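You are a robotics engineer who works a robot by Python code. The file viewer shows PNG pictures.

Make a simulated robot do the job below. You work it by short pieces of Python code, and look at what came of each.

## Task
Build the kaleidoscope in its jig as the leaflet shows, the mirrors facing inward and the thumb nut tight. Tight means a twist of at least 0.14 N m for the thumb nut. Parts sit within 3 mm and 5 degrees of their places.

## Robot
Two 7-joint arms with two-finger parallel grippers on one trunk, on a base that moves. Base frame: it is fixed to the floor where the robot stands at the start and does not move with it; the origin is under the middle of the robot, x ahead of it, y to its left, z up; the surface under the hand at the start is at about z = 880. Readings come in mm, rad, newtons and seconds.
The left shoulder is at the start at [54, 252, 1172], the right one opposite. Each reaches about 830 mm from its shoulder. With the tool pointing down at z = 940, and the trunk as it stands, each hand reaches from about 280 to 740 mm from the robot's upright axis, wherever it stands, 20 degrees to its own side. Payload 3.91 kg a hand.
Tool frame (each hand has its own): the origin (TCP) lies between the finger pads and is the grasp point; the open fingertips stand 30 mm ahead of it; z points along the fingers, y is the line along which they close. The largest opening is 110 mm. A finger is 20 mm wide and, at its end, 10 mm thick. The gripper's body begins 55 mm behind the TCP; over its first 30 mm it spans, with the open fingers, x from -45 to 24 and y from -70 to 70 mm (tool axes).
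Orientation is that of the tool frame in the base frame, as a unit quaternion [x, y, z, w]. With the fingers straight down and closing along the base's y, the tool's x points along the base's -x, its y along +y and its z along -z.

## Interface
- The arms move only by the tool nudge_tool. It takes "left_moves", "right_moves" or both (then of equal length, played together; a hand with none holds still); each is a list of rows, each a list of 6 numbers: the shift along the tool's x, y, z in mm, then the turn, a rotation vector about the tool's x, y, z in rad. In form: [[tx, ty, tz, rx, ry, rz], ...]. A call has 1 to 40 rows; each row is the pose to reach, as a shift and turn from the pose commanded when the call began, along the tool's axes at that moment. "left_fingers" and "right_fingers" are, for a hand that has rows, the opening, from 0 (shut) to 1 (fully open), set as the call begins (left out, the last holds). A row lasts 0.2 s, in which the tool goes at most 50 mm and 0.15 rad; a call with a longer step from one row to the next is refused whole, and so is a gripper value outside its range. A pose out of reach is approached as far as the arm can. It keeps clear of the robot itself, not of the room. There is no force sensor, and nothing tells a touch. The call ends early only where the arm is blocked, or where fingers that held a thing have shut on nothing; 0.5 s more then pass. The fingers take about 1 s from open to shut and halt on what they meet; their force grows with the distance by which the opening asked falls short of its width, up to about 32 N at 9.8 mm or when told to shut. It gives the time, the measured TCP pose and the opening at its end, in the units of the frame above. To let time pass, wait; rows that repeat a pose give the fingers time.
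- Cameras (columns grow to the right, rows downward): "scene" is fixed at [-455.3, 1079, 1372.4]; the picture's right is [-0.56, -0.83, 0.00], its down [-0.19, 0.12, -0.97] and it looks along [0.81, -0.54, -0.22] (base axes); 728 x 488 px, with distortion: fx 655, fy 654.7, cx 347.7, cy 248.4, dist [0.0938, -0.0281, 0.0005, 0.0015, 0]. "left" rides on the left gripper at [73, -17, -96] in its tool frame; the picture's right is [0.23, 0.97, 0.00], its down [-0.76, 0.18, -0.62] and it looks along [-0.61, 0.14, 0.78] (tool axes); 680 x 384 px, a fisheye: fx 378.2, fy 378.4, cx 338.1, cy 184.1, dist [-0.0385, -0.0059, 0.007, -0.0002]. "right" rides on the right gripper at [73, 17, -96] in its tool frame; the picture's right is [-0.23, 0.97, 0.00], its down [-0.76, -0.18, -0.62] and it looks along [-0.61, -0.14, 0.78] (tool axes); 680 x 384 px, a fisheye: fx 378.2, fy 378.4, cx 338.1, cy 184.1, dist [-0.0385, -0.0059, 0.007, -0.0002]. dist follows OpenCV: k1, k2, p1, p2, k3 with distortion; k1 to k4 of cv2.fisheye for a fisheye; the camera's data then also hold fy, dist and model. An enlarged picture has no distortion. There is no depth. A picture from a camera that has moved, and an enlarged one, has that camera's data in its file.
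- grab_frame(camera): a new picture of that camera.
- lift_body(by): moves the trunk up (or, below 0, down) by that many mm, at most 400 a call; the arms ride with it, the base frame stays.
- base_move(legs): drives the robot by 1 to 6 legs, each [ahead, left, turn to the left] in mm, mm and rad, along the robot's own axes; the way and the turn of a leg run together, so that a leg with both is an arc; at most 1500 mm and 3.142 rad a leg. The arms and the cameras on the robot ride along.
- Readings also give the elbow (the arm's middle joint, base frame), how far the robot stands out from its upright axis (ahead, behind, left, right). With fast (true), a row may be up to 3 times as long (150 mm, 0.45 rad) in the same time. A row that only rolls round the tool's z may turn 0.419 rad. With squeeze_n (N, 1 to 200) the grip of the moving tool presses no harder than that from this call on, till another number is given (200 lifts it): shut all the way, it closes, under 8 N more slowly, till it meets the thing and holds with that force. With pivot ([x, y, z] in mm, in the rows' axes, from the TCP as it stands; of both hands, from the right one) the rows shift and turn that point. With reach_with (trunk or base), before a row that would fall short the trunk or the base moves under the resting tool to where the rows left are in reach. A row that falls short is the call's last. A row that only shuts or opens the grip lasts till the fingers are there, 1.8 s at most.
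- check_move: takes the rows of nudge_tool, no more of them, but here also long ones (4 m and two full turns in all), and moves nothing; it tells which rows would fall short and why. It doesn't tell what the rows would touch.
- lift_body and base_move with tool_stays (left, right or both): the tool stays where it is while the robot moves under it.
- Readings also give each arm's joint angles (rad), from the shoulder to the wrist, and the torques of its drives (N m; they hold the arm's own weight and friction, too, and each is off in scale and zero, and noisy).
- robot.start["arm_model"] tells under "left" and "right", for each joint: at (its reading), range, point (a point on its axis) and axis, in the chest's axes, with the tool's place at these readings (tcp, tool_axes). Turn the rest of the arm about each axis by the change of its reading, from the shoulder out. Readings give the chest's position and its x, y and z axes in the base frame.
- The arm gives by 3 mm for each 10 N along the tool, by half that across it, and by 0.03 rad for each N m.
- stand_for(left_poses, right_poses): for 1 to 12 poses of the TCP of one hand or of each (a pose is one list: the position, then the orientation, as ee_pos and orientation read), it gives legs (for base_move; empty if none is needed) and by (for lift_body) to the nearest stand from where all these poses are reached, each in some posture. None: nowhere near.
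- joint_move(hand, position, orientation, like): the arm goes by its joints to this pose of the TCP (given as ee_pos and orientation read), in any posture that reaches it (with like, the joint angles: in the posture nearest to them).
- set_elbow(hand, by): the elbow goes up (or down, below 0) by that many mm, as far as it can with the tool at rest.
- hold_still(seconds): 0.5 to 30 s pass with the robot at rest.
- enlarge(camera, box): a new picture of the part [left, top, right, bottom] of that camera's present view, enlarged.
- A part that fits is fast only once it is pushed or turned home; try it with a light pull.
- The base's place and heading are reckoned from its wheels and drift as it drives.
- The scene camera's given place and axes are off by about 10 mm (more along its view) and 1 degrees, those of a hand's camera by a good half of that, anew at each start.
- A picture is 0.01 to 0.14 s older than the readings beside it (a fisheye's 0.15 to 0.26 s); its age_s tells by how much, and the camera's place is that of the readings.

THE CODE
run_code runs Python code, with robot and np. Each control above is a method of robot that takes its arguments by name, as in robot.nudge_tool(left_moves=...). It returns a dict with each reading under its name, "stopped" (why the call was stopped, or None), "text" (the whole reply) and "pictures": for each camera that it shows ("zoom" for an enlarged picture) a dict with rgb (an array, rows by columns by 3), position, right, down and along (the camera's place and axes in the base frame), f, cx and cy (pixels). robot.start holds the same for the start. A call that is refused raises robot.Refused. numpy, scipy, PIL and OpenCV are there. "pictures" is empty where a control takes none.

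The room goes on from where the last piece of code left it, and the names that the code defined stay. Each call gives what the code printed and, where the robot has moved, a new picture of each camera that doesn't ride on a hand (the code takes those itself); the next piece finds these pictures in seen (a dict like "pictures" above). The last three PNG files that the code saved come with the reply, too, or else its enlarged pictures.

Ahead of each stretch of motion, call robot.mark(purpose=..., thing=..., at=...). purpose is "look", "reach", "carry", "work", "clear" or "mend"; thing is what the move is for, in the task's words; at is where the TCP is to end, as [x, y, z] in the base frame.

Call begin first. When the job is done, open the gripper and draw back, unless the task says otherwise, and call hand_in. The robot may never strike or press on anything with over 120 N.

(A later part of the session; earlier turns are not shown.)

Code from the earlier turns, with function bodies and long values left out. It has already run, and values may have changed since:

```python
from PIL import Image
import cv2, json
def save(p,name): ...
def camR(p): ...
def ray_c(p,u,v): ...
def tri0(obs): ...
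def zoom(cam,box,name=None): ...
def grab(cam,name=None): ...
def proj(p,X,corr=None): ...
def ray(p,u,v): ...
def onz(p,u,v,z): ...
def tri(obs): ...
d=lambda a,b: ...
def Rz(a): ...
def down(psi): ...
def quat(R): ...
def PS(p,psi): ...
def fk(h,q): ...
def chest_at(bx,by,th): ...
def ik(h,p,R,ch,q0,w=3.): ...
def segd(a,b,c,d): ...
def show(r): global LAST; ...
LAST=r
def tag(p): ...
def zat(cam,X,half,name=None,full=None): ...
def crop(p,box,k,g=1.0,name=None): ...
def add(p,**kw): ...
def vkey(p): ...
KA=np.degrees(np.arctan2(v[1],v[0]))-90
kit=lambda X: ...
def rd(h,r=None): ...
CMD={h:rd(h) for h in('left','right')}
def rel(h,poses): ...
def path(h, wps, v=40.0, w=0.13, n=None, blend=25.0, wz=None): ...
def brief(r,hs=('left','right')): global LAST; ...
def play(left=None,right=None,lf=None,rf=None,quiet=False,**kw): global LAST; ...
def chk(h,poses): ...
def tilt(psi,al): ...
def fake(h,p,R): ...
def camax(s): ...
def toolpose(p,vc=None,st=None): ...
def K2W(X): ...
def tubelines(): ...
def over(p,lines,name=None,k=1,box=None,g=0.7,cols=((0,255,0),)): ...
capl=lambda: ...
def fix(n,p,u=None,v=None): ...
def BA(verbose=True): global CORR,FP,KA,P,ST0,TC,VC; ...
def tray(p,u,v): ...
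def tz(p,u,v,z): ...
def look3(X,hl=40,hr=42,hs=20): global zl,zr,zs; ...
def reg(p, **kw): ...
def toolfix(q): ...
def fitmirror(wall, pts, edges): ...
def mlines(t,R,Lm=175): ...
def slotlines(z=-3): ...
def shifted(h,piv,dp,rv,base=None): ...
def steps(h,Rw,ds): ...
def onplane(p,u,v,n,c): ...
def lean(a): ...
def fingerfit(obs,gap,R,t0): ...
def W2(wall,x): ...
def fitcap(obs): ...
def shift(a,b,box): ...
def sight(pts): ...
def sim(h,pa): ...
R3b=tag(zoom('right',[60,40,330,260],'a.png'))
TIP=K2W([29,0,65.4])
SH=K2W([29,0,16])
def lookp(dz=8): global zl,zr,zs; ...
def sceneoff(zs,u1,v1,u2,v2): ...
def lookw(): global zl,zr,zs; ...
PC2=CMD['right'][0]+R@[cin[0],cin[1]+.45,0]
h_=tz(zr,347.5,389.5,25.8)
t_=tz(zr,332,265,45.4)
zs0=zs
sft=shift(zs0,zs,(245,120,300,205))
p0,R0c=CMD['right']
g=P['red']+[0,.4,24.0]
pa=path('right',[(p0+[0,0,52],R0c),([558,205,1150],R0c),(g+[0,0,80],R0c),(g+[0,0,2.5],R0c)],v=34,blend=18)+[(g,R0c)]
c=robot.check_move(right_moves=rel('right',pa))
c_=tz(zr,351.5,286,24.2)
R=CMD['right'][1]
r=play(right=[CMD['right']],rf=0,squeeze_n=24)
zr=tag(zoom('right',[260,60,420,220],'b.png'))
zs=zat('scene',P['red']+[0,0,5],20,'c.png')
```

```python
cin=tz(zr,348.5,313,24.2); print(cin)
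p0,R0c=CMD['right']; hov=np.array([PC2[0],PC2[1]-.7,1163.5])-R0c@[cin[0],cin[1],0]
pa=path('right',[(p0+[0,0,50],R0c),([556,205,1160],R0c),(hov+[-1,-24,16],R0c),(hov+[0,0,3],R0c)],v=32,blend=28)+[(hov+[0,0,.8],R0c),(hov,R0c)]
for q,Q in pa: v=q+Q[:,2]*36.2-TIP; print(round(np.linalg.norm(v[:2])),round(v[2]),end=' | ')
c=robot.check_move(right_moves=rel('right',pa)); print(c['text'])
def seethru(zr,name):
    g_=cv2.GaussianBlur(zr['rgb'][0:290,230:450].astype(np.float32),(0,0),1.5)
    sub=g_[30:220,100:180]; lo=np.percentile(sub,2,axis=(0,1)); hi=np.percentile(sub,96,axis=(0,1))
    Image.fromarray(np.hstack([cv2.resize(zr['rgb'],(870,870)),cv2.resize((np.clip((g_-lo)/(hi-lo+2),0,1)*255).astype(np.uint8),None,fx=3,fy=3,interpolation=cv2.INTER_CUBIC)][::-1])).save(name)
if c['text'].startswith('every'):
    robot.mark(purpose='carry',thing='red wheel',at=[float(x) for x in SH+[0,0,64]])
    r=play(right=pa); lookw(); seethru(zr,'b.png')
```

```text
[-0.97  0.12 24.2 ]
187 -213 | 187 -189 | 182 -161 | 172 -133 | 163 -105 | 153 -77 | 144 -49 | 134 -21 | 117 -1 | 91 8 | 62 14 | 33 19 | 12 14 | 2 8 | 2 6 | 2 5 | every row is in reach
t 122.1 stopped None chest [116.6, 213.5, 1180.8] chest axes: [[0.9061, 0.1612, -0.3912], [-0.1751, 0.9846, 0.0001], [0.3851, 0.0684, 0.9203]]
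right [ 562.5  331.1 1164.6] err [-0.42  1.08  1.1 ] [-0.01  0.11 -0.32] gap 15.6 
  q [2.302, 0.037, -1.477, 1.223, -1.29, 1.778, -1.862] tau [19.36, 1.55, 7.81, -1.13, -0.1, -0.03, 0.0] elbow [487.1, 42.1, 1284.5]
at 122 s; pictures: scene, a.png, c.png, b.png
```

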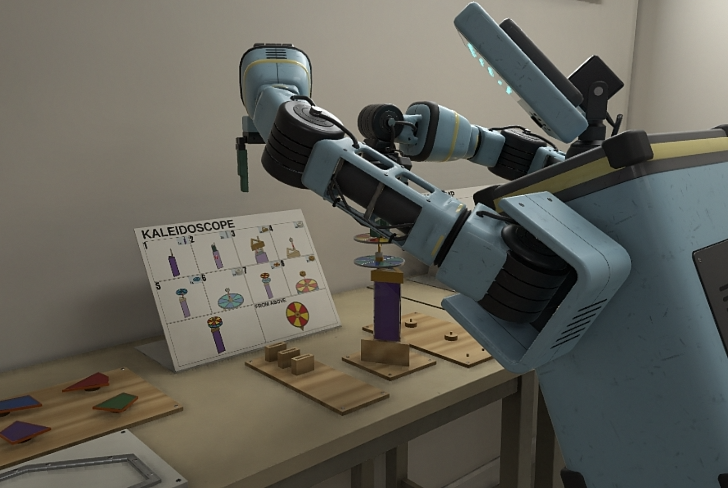

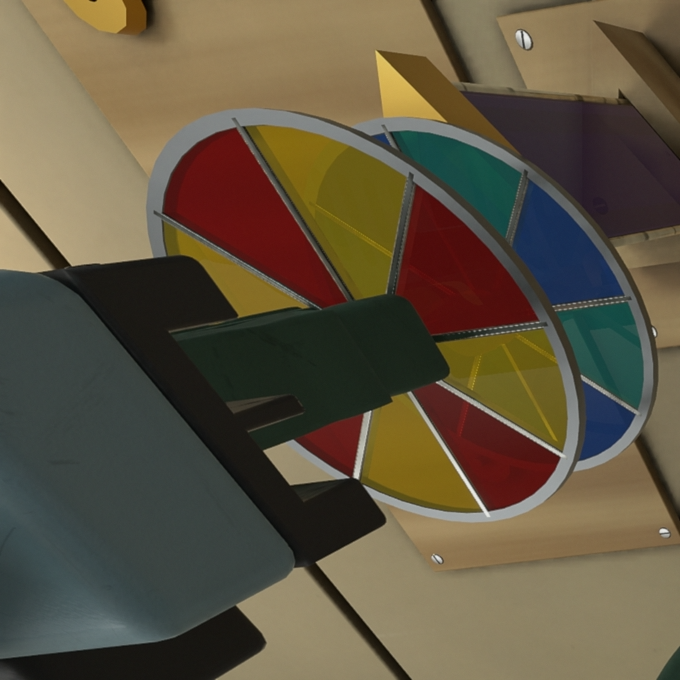

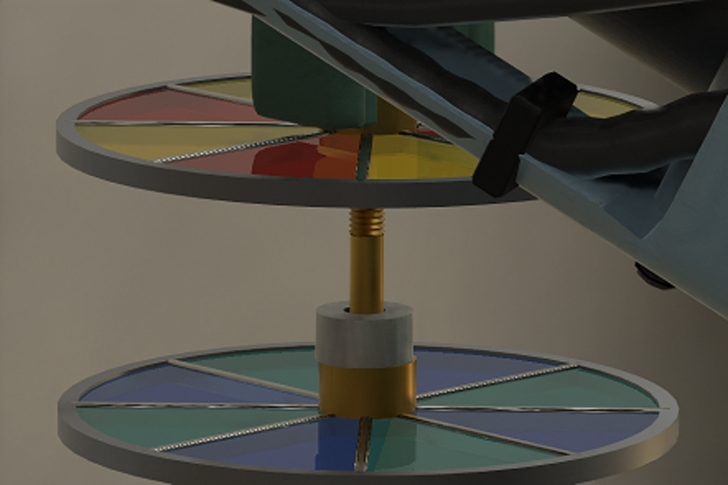

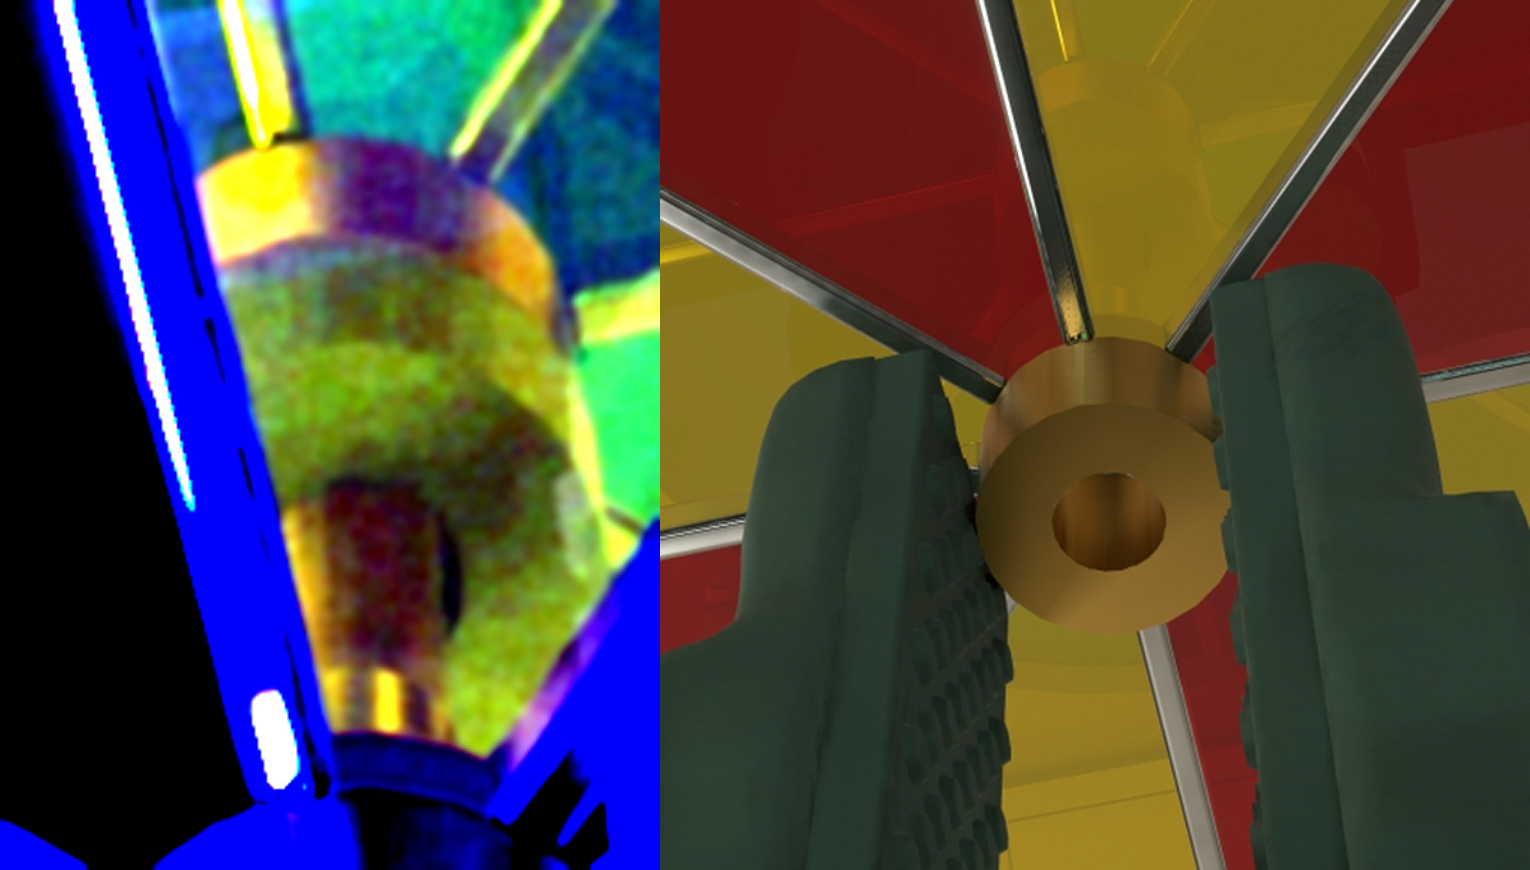

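```python
R=CMD['right'][1]; zs0=zs
r=play(right=steps('right',R,[[-.2,.2,1.2],[-.3,.3,3],[-.3,.3,4.7],[-.3,.3,6.3],[-.3,.3,7.8],[-.3,.3,9.2]]))
zs=zat('scene',TIP+[0,0,-10],20,'c.png'); sft=shift(zs0,zs,(45,100,140,190)); print(sft)
if sft[1]>48 and r['right_joint torques'][0]>18:
    r=play(right=steps('right',R,[[0,0,3],[0,0,9],[0,0,14.5],[0,0,17.2],[0,0,18.2]]))
zr=tag(zoom('right',[260,60,420,220],'b.png')); zs=zat('scene',SH+[0,0,18],22,'c.png')
```

```text
t 123.5 stopped None chest [116.6, 213.6, 1180.8] chest axes: [[0.9061, 0.1612, -0.3912], [-0.1751, 0.9845, 0.0], [0.3851, 0.0685, 0.9203]]
right [ 562.3  331.4 1156.2] err [-0.88  1.04  1.9 ] [-0.01  0.11 -0.32] gap 15.6 
  q [2.286, 0.042, -1.482, 1.239, -1.299, 1.765, -1.854] tau [19.19, 1.57, 7.86, -1.16, -0.2, -0.05, 0.06] elbow [486.2, 39.8, 1281.9]
[-2.68 54.42  0.97]
t 124.7 stopped None chest [116.6, 213.6, 1180.9] chest axes: [[0.9061, 0.1612, -0.3911], [-0.1751, 0.9845, 0.0], [0.385, 0.0685, 0.9204]]
right [ 562.4  331.8 1138.5] err [-0.78  1.44  2.4 ] [-0.01  0.11 -0.32] gap 15.6 
  q [2.258, 0.052, -1.497, 1.271, -1.319, 1.737, -1.841] tau [18.7, 1.25, 7.76, -0.85, -0.17, -0.08, 0.02] elbow [492.4, 37.2, 1269.6]
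at 125 s; pictures: scene, b.png, c.png
```

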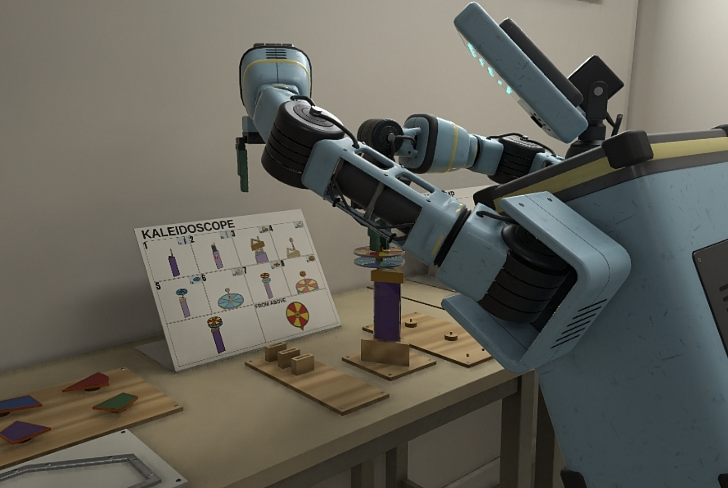

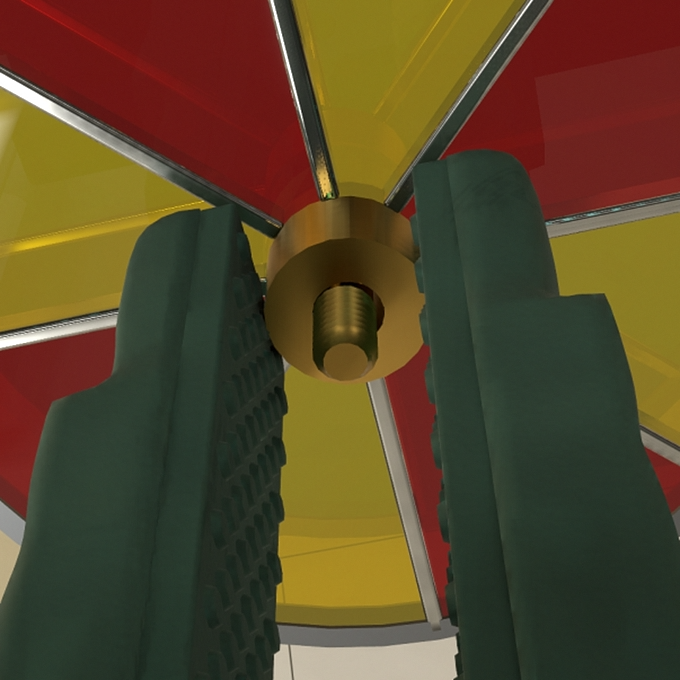

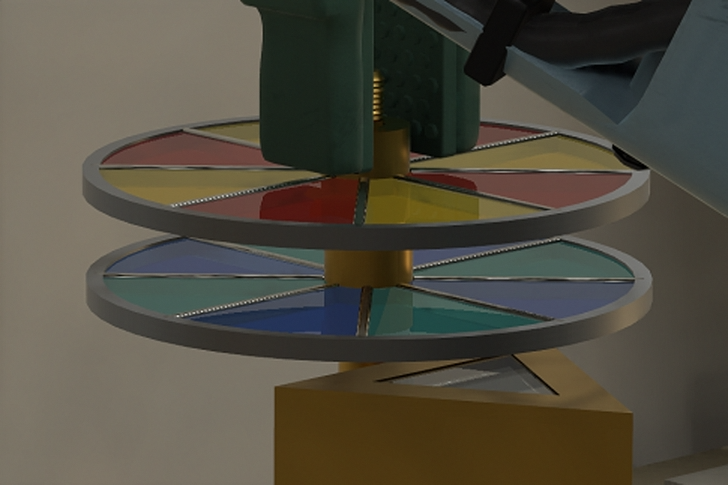

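```python
PC3=CMD['right'][0]+R@[cin[0],cin[1]-.35,0]; print(PC3)
Q=np.array([onz(R3b,*uv,P['nut'][2]) for uv in((262.5,343),(270,319),(292,308),(324,310),(352,326),(370,348),(376,372),(367,390),(348,398),(321,397),(294,385),(272,366))])
a=np.degrees(np.arctan2(*(Q-Q.mean(0)).T[1::-1])); print((a-KA+15)%30-15,np.linalg.norm(Q-Q.mean(0),axis=1))
va=np.degrees(np.angle(np.mean(np.exp(12j*np.radians(a))))/12); print('vertex az',va)
PSI0=va+45
Rn=down(PSI0); p0,R0c=CMD['right']; g=P['nut']+[-.6,.7,22.3]
pa=path('right',[(p0+[0,0,42],R0c),([505,185,1150],down(25)),(g+[0,0,80],Rn),(g+[0,0,2.5],Rn)],v=34,blend=18)+[(g,Rn)]
c=robot.check_move(right_moves=rel('right',pa)); print(c['text'],PSI0)
if c['text'].startswith('every'):
    robot.mark(purpose='clear',thing='red wheel',at=[float(x) for x in p0+[0,0,40]])
    r=play(right=[CMD['right']],rf=42,quiet=True); print(r['right_finger_gap'])
    robot.mark(purpose='reach',thing='thumb nut',at=[float(x) for x in g])
    r=play(right=pa)
    zr=tag(zoom('right',[250,50,430,230],'b.png')); ZSTK=zat('scene',SH+[0,0,18],22,'a.png'); z=zat('scene',TIP+[0,0,-4],6,'c.png')
```

```text
[ 564.17  330.26 1136.1 ]
[ 0.94 -3.39 -3.12 -4.17 -2.87 -1.92 -3.53 -3.67 -1.21 -1.7  -1.42 -0.41] [13.95 13.95 14.03 14.29 13.85 13.42 13.46 13.55 13.43 13.58 13.56 13.99]
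vertex az 5.378926645251131
every row is in reach 50.37892664525113
42.5
t 129.2 stopped None chest [116.7, 212.8, 1180.0] chest axes: [[0.9051, 0.161, -0.3935], [-0.1751, 0.9846, 0.0], [0.3874, 0.0689, 0.9193]]
right [470.3  88.5 924.3] err [-0.25  0.72  1.33] [ 0.1   0.05 -0.32] gap 42.5 
  q [1.852, 0.86, -1.641, 2.29, -1.74, 1.499, -2.402] tau [13.82, -0.75, 7.54, 1.39, -0.15, 0.0, 0.05] elbow [454.3, -217.3, 1138.6]
at 129 s; pictures: scene, b.png, a.png, c.png
```

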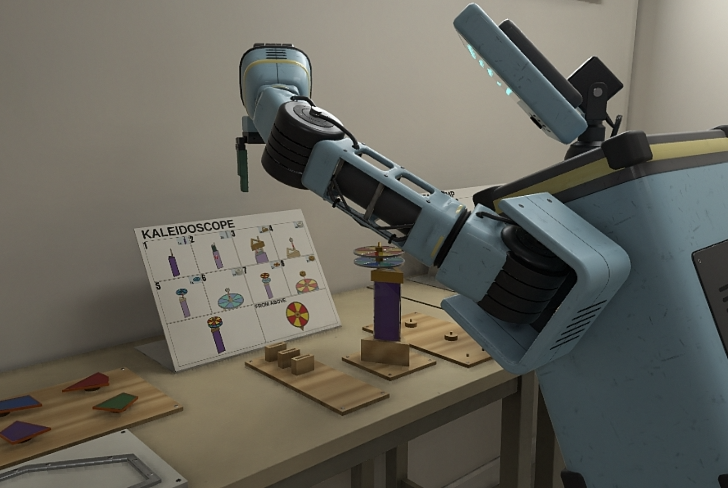

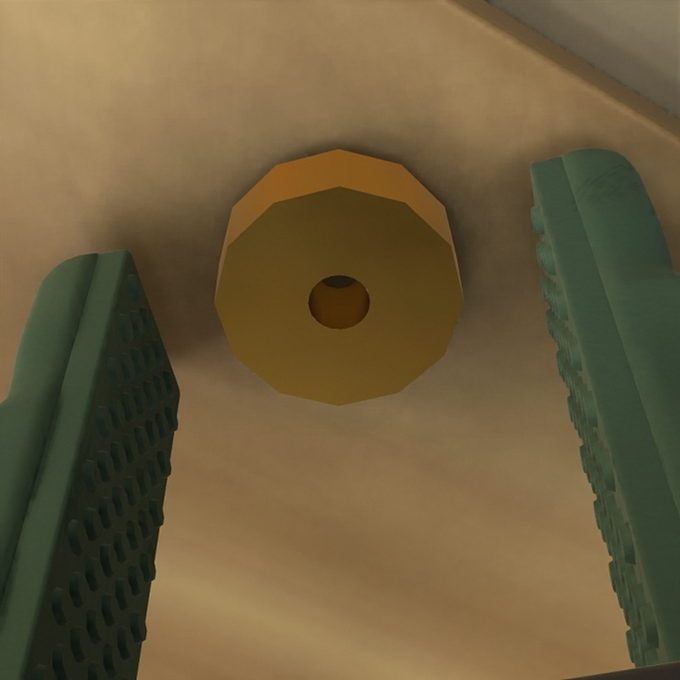

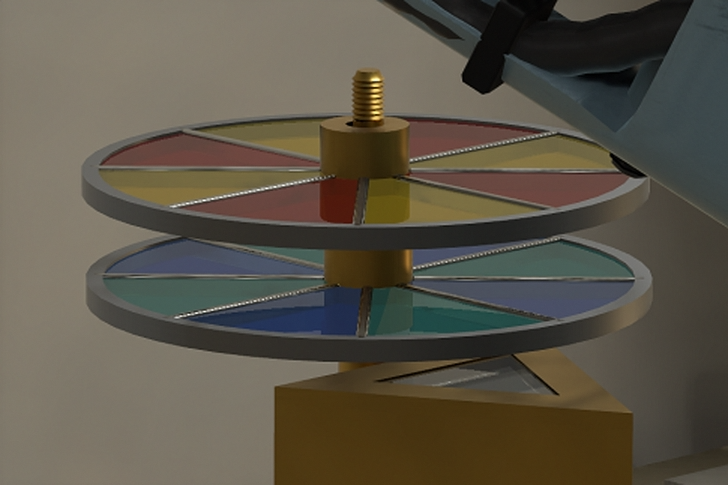

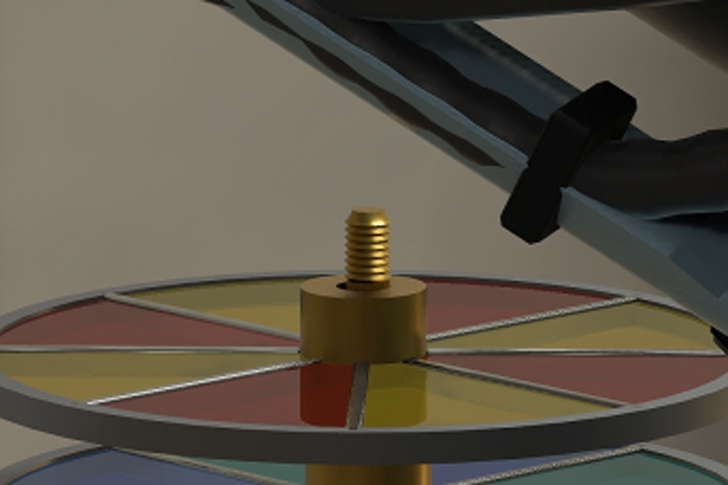

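```python
nv=((339,186),(408,203),(453,247),(463,302),(444,355),(400,392),(339,405),(279,392),(234,354),(215,301),(226,245),(272,202))
for z in (22,23,24):
    Q=np.array([tz(zr,*uv,z) for uv in nv]); print(Q.mean(0),np.linalg.norm(Q-Q.mean(0),axis=1).mean())
print(np.degrees(np.angle(np.mean(np.exp(12j*np.arctan2(*(Q-Q.mean(0)).T[1::-1]))))/12))
r=play(right=[CMD['right']],rf=0,squeeze_n=20)
zr=tag(zoom('right',[250,50,430,230],'b.png'))
p0,R0c=CMD['right']; hov=np.array([564.2,329.9,1163.])-R0c@[Q.mean(0)[0]+.5,0,0]
pa=path('right',[(p0+[0,0,50],R0c),([500,185,1140],R0c),(hov+[-8,-16,16],R0c),(hov+[0,0,3],R0c)],v=36,blend=30)+[(hov+[0,0,.8],R0c),(hov,R0c)]
for q,Q_ in pa: v=q+Q_[:,2]*36-TIP; print(round(np.linalg.norm(v[:2])),round(v[2]),end=' | ')
c=robot.check_move(right_moves=rel('right',pa)); print(c['text'])
```

```text
[ 2.6   0.02 22.  ] 13.185240037692216
[ 2.03 -0.1  23.  ] 13.292272179724577
[ 1.47 -0.22 24.  ] 13.399304321756942
13.027947792559818
t 130.2 stopped None chest [116.7, 212.8, 1180.0] chest axes: [[0.9052, 0.161, -0.3934], [-0.1751, 0.9845, 0.0], [0.3874, 0.0689, 0.9194]]
right [470.3  88.5 924.3] err [-0.25  0.72  1.33] [ 0.15 -0.05 -0.07] gap 26.3 
  q [1.852, 0.86, -1.641, 2.29, -1.74, 1.499, -2.402] tau [13.85, -0.46, 7.57, 1.38, -0.11, 0.03, 0.03] elbow [454.3, -217.3, 1138.6]
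261 -222 | 260 -195 | 248 -165 | 231 -137 | 214 -108 | 196 -79 | 179 -51 | 159 -25 | 131 -11 | 99 -2 | 67 7 | 34 16 | 10 16 | 1 8 | 1 5 | 1 5 | every row is in reach
at 130 s; pictures: scene, b.png
```

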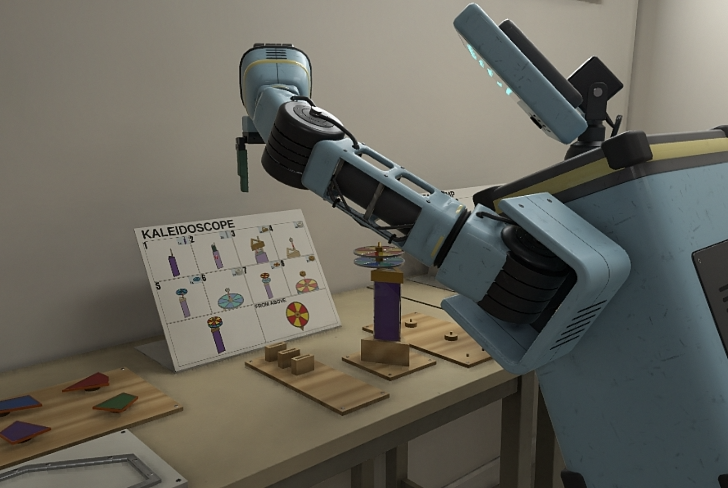

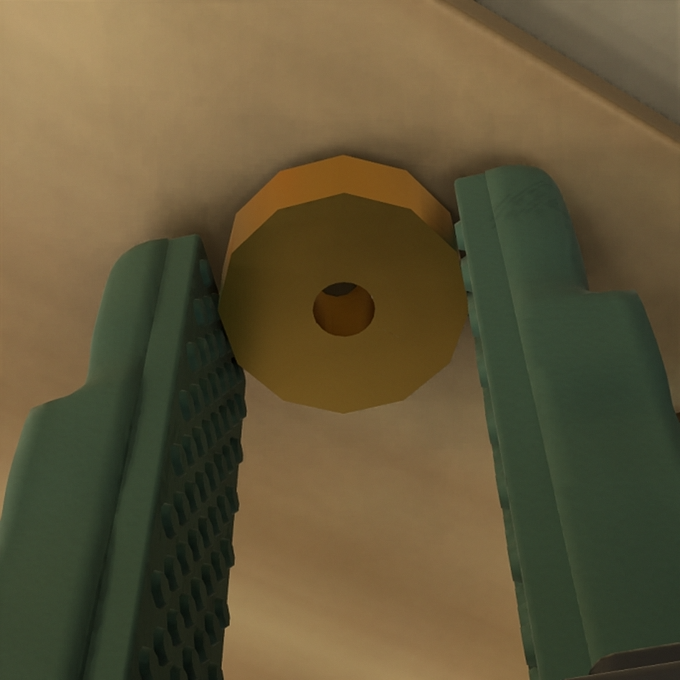

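```python
cin=tz(zr,344,309.5,22.7); print(cin)
hov=np.array([564.2,329.9,1162.5])-R0c@[cin[0],cin[1],0]
pa=path('right',[(p0+[0,0,50],R0c),([500,185,1140],R0c),(hov+[-8,-16,16],R0c),(hov+[0,0,3],R0c)],v=36,blend=30)+[(hov+[0,0,.8],R0c),(hov,R0c)]
robot.mark(purpose='carry',thing='thumb nut',at=[float(x) for x in hov-[0,0,6]])
r=play(right=pa); lookp()
```

```text
[ 1.19  0.21 22.7 ]
t 133.6 stopped None chest [116.2, 212.3, 1180.7] chest axes: [[0.9062, 0.1612, -0.3909], [-0.1751, 0.9846, 0.0001], [0.3848, 0.0684, 0.9204]]
right [ 562.7  331.1 1163. ] err [-2.42  0.42  0.5 ] [ 0.1  -0.21 -0.07] gap 26.3 
  q [2.304, 0.038, -1.485, 1.223, -1.29, 1.768, -2.613] tau [19.02, 1.7, 7.54, -1.05, -0.14, -0.02, 0.06] elbow [484.7, 40.0, 1283.5]
at 134 s; pictures: scene, a.png, b.png, c.png
```

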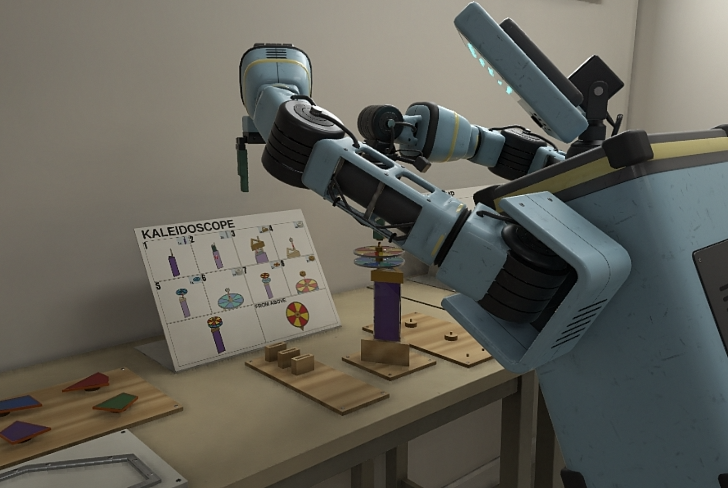

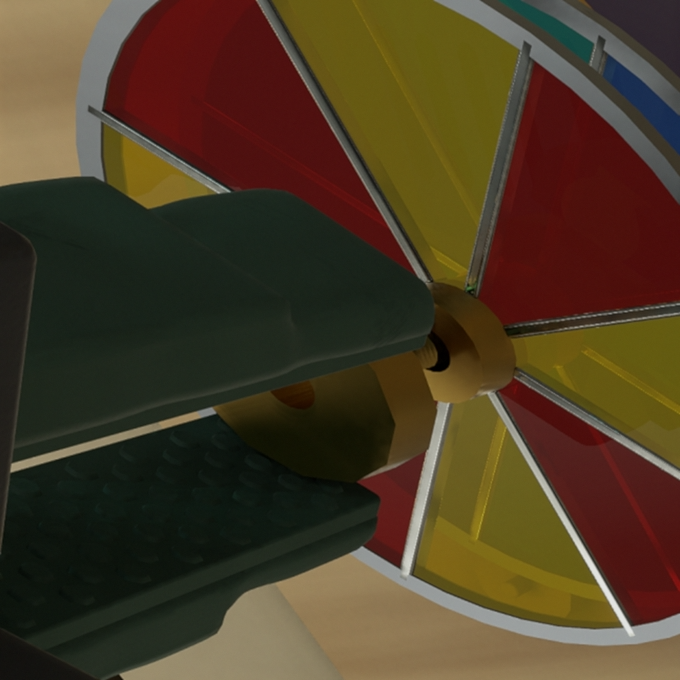

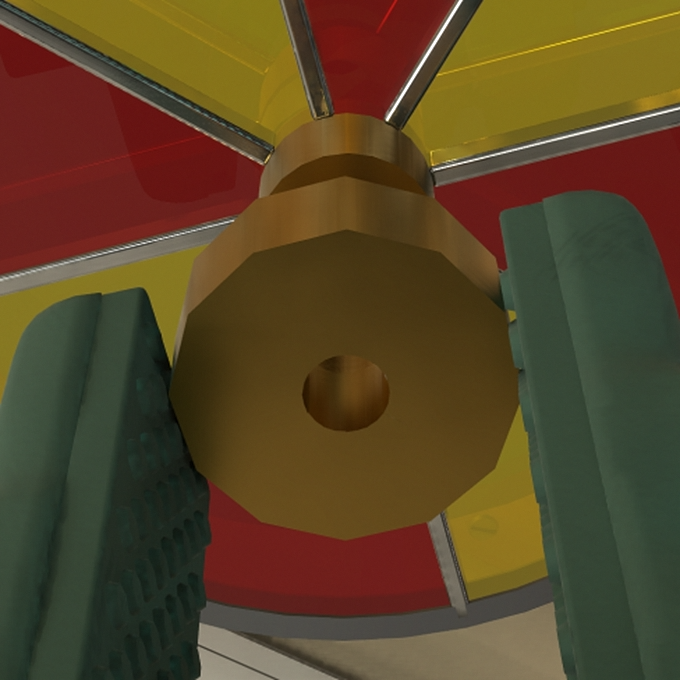

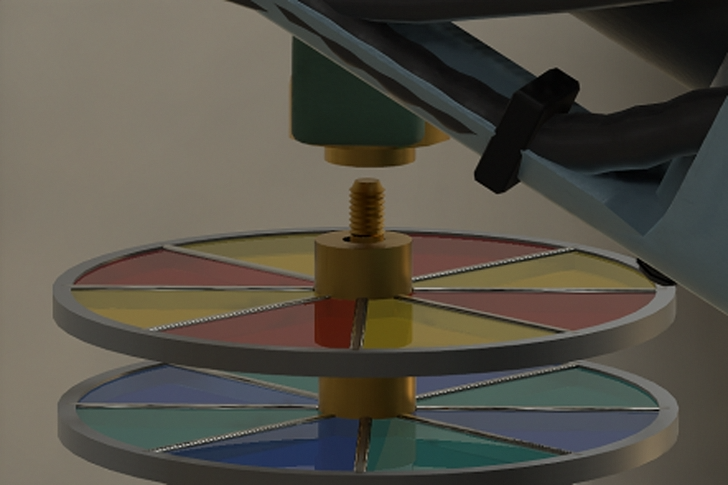

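```python
R=CMD['right'][1]; ZN0=zs; HOVN=CMD['right']
r=play(right=steps('right',R,[[-.35,.2,1],[-.4,.2,2.5],[-.4,.2,3.8],[-.4,.2,4.9],[-.4,.2,5.8],[-.4,.2,6.5]]))
lookp(); print(shift(ZN0,zs,(280,90,330,155)))
```

```text
t 135.0 stopped None chest [116.2, 212.4, 1180.7] chest axes: [[0.9062, 0.1612, -0.3909], [-0.1751, 0.9845, 0.0], [0.3849, 0.0684, 0.9204]]
right [ 565.2  331.9 1157.2] err [-0.02  0.78  1.2 ] [ 0.1   0.05 -0.32] gap 26.3 
  q [2.293, 0.038, -1.491, 1.229, -1.295, 1.758, -2.611] tau [19.11, 1.76, 7.64, -1.19, -0.19, -0.03, 0.03] elbow [486.5, 39.4, 1282.0]
[-6.79 39.1   1.  ]
at 135 s; pictures: scene, a.png, b.png, c.png
```

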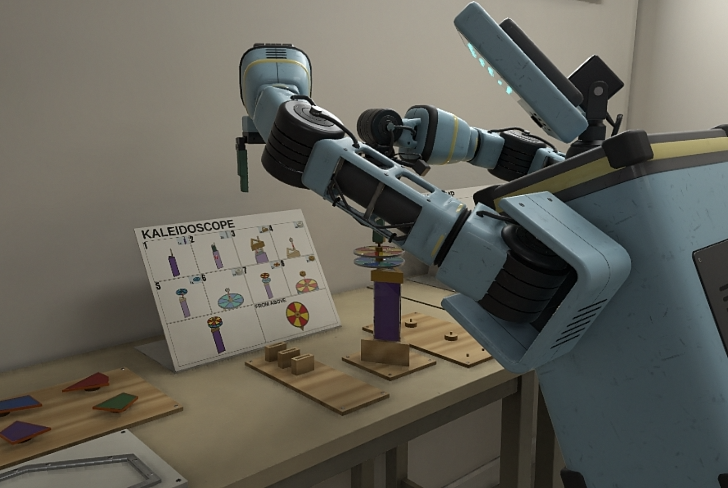

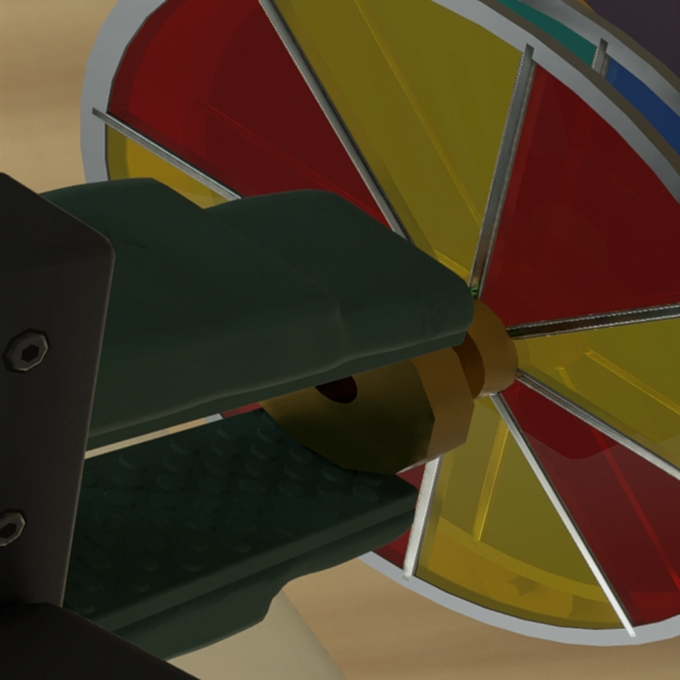

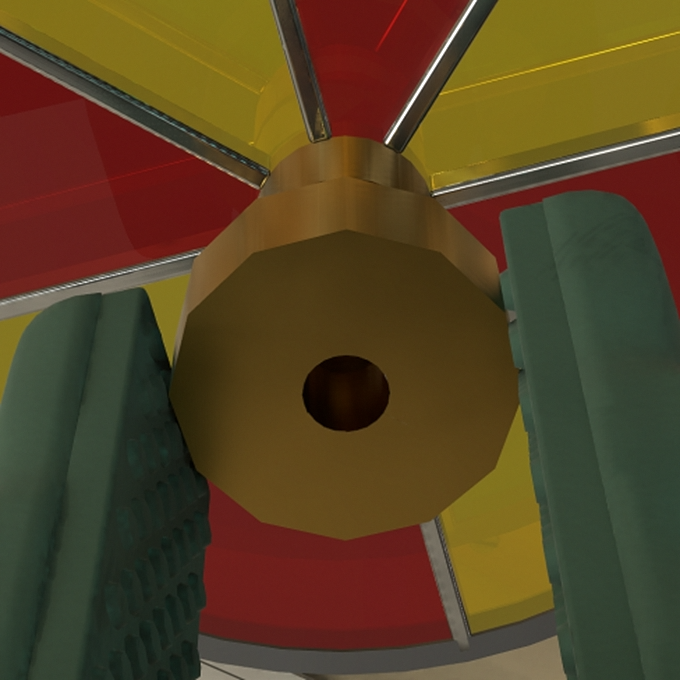

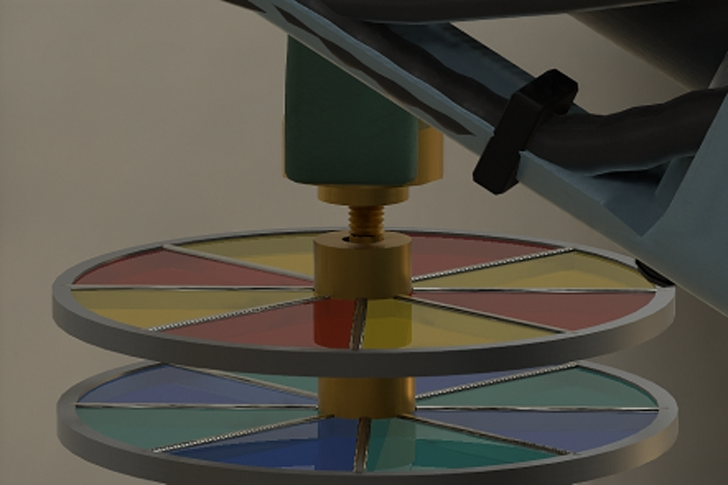

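```python
r=play(right=steps('right',R,[[.4,0,.9],[.6,0,1.8],[.6,0,2.5]]))
zs=zat('scene',TIP+[0,0,-10],20,'c.png'); print(shift(ZN0,zs,(280,90,330,155)))
```

```text
t 135.7 stopped None chest [116.3, 212.4, 1180.7] chest axes: [[0.9062, 0.1612, -0.3909], [-0.1751, 0.9845, 0.0], [0.3849, 0.0685, 0.9204]]
right [ 564.   330.9 1154.6] err [-0.84  0.25  1.1 ] [ 0.26 -0.01 -0.32] gap 26.3 
  q [2.29, 0.044, -1.491, 1.239, -1.297, 1.754, -2.608] tau [18.51, 0.88, 7.6, -1.51, -0.01, 0.2, -0.01] elbow [487.8, 36.5, 1278.5]
[-2.1  51.23  1.  ]
at 136 s; pictures: scene, c.png
```

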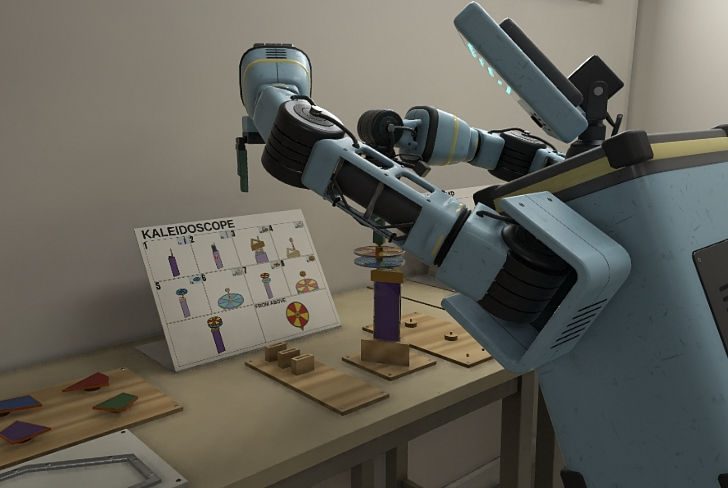

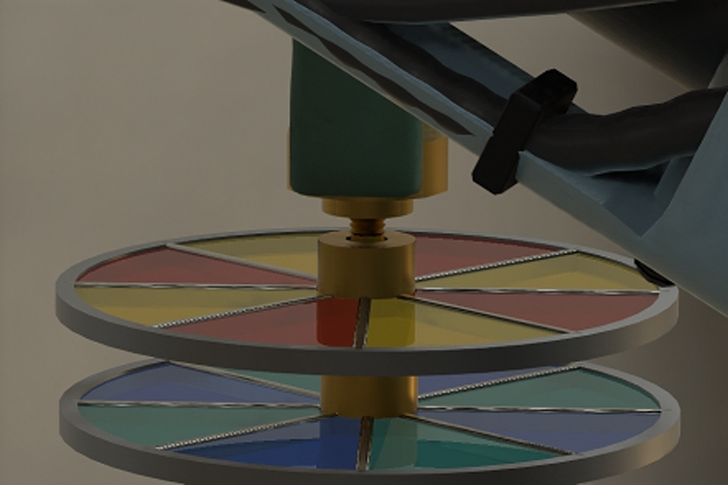

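```python
ZN1=zs
p,R=CMD['right']; AX=p+R@[cin[0]-.45,cin[1],0]; ECC=np.array([cin[0],cin[1],0]); PSI=PSI0; ZT=p[2]
def npose(psi,z,ecc=None):
    Q=down(psi); q=AX-Q@(ECC if ecc is None else ecc); q[2]=z; return q,Q
def turnrows(dpsi,dz,step,ecc1=None):
    n=int(np.ceil(abs(dpsi)/step+1)); wt=np.ones(n); wt[[0,-1]]=.5; s=np.cumsum(wt)/wt.sum()
    e1=ECC if ecc1 is None else np.array(ecc1,float)
    return [(PSI+dpsi*x,ZT+dz*x,ECC+(e1-ECC)*x) for x in s]
def mkrows(tr):
    p0,R0_=CMD['right']
    return [[float(x) for x in np.r_[R0_.T@(npose(a,z,e)[0]-p0),0,0,-np.radians(a-PSI)]] for a,z,e in tr]
def turn(tr,quiet=False,**kw):
    global PSI,ZT,ECC,LAST
    r=robot.nudge_tool(right_moves=mkrows(tr),**kw); PSI,ZT,ECC=tr[-1]; CMD['right']=npose(PSI,ZT); LAST=r
    if not quiet or r['stopped']: brief(r,['right'])
    return r
print(AX,robot.check_move(right_moves=mkrows(turnrows(-330,-1,20)))['text'])
tr=[(a,z-.7,e) for a,z,e in turnrows(-90,-.4,13)]
robot.mark(purpose='work',thing='thumb nut',at=[float(x) for x in AX-[0,0,4.7]])
r=turn(tr)
zs=zat('scene',TIP+[0,0,-10],20,'c.png'); zr=tag(zoom('right',[275,55,405,185],'b.png'))
```

```text
[ 564.21  330.22 1153.5 ] every row is in reach
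t 138.0 stopped None chest [116.2, 212.4, 1180.3] chest axes: [[0.906, 0.1611, -0.3914], [-0.1751, 0.9846, 0.0], [0.3854, 0.0686, 0.9202]]
right [ 564.6  330.9 1155. ] err [-0.39  1.6   2.6 ] [ 0.11 -0.04 -0.15] gap 26.3 
  q [2.382, 0.045, -1.634, 1.241, -1.171, 1.662, -1.072] tau [18.01, 1.05, 6.44, -1.79, -0.08, 0.01, 0.08] elbow [476.2, 36.5, 1304.7]
at 138 s; pictures: scene, c.png, b.png
```

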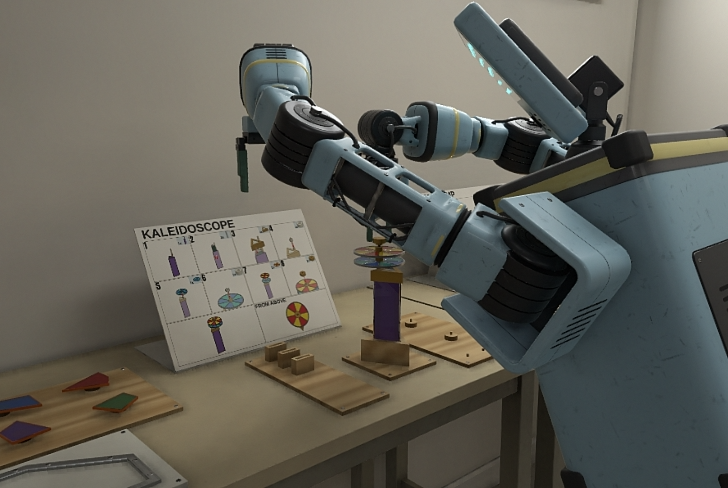

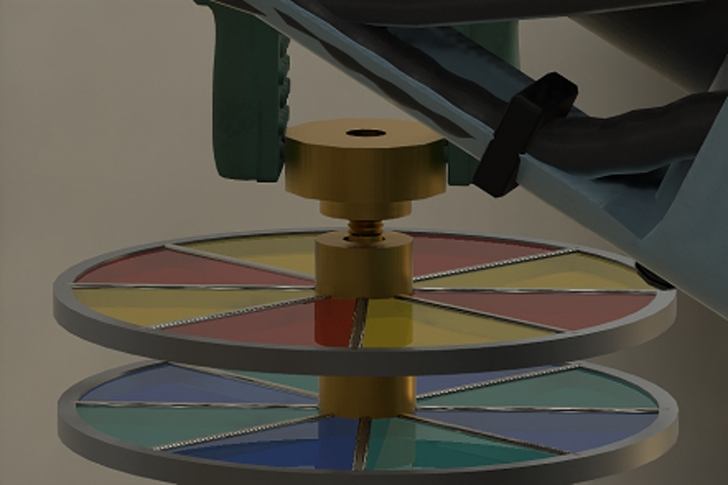

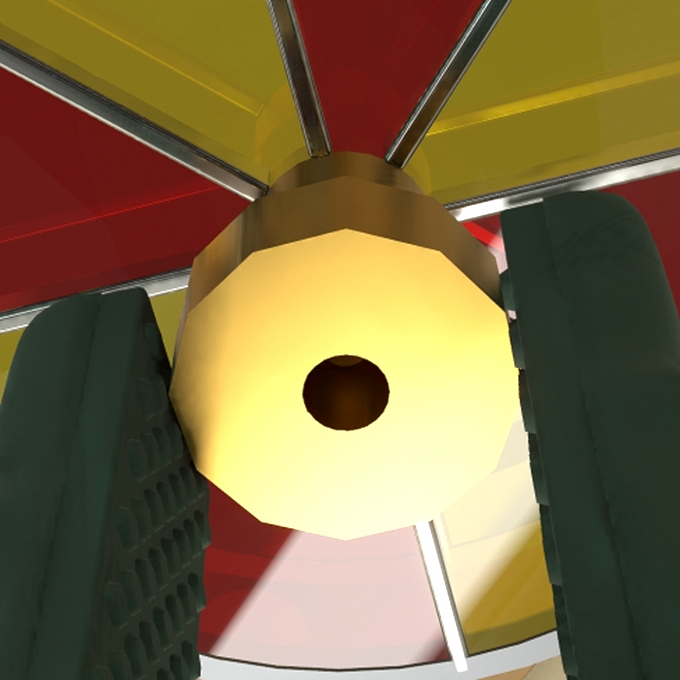

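```python
def nutgap(z):
    im=z['rgb'].astype(float); out=[]
    for u0 in (332,392):
        s=(im[:,u0:u0+9,2]/im[:,u0:u0+9].sum(2)).mean(1); seg=s[205:232]; th=(np.median(s[207:213])+seg.max())/2
        i=np.argmax(seg[6:]>th)+6; out.append(205+i-1+(th-seg[i-1])/(seg[i]-seg[i-1]))
    return np.array(out),np.mean(out)
ZN2=zs
print(nutgap(ZN1),nutgap(ZN2))
Image.fromarray(np.hstack([crop(ZN1,(300,180,435,260),5,.7),crop(ZN2,(300,180,435,260),5,.7)])).save('a.png')
```

```text
(array([215.56, 216.26]), np.float64(215.90672845071919)) (array([217.63, 217.63]), np.float64(217.62742735459494))
at 138 s; pictures: a.png
```

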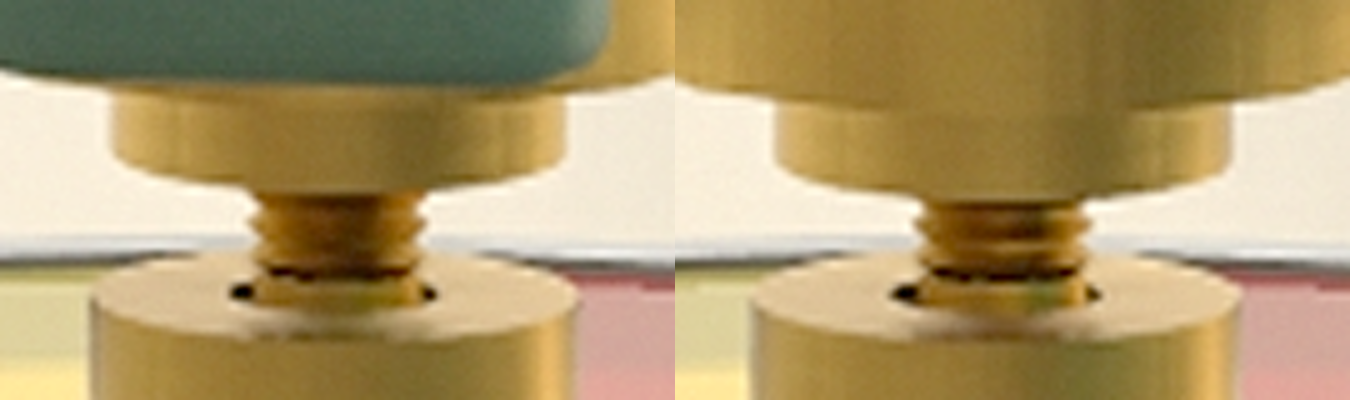

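```python
tr=turnrows(-222,-222/360*1.25+.5,22)
print(robot.check_move(right_moves=mkrows(tr))['text'])
r=turn(tr)
zs=zat('scene',TIP+[0,0,-10],20,'c.png'); zr=tag(zoom('right',[275,55,405,185],'b.png')); print(nutgap(zs),PSI)
```

```text
every row is in reach
t 140.8 stopped None chest [116.7, 213.6, 1179.5] chest axes: [[0.9055, 0.1611, -0.3925], [-0.1751, 0.9845, -0.0001], [0.3864, 0.0688, 0.9197]]
right [ 564.1  331.8 1153.7] err [-0.14  0.37  1.57] [ 0.16  0.01 -0.35] gap 26.3 
  q [2.714, -0.066, -2.155, 1.243, -0.649, 1.361, 2.58] tau [16.21, 2.95, 4.21, -3.78, 0.11, 0.13, 0.07] elbow [419.7, 59.0, 1382.7]
(array([221.12, 221.55]), np.float64(221.33378967657274)) -261.6210733547489
at 141 s; pictures: scene, c.png, b.png
```

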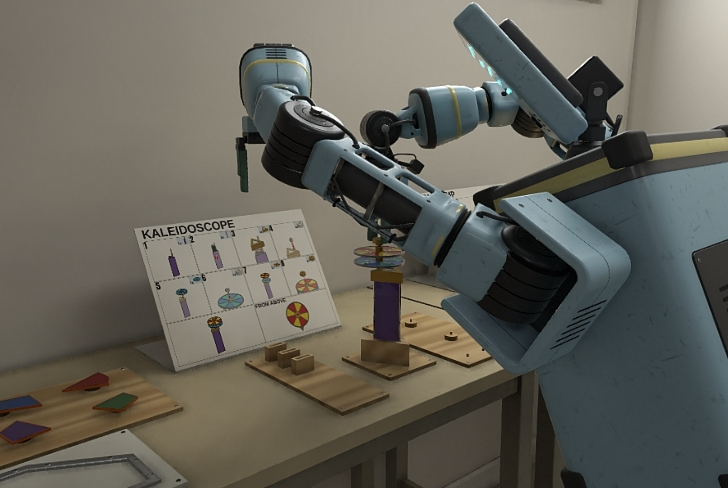

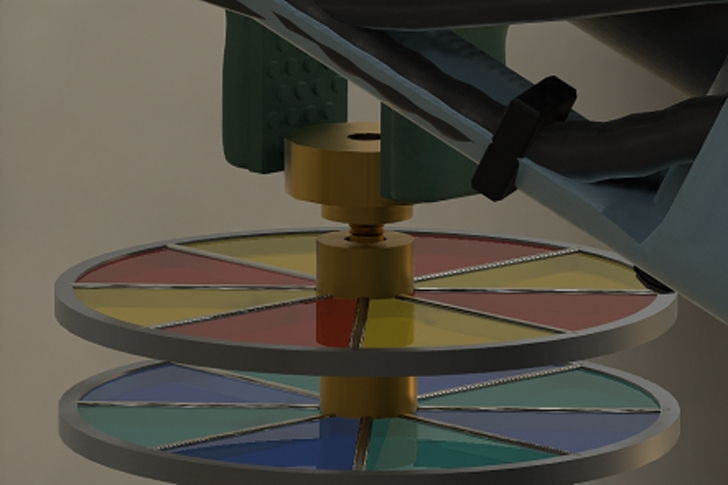

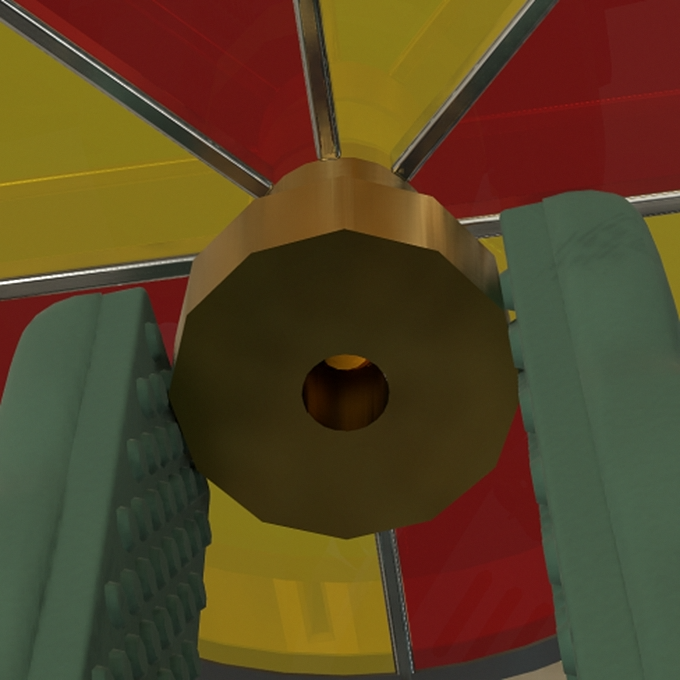

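```python
def back(deg,dz=0.):
    tr=[(PSI,ZT,ECC)]+turnrows(deg,dz,23,ecc1=[0.1,0.15,0])
    c=robot.check_move(right_moves=mkrows(tr))['text']
    if not c.startswith('every'): print(c); return None
    return turn(tr,right_fingers=36/110)
def fwd(deg,step=22,sq=20):
    tr=[(PSI,ZT,ECC)]+turnrows(-deg,-deg/360,step)
    c=robot.check_move(right_moves=mkrows(tr))['text']
    if not c.startswith('every'): print(c); return None
    return turn(tr,right_fingers=0,squeeze_n=sq)
r=back(300,-.2)
if r:
    zs=zat('scene',TIP+[0,0,-10],20,'c.png'); zr=tag(zoom('right',[275,55,405,185],'b.png')); print(nutgap(zs),PSI)
```

```text
t 144.8 stopped None chest [117.1, 214.4, 1177.1] chest axes: [[0.9036, 0.1607, -0.397], [-0.1751, 0.9846, 0.0], [0.3909, 0.0695, 0.9178]]
right [ 562.8  331.1 1153.3] err [-1.58  0.94  1.37] [-0.15  0.07  0.27] gap 36.2 
  q [2.292, 0.042, -1.478, 1.239, -1.304, 1.768, -2.402] tau [19.08, 0.47, 7.42, -0.98, -0.16, -0.05, 0.06] elbow [486.9, 38.5, 1273.8]
(array([222.49, 221.3 ]), np.float64(221.89673005537318)) 38.37892664525111
at 145 s; pictures: scene, c.png, b.png
```

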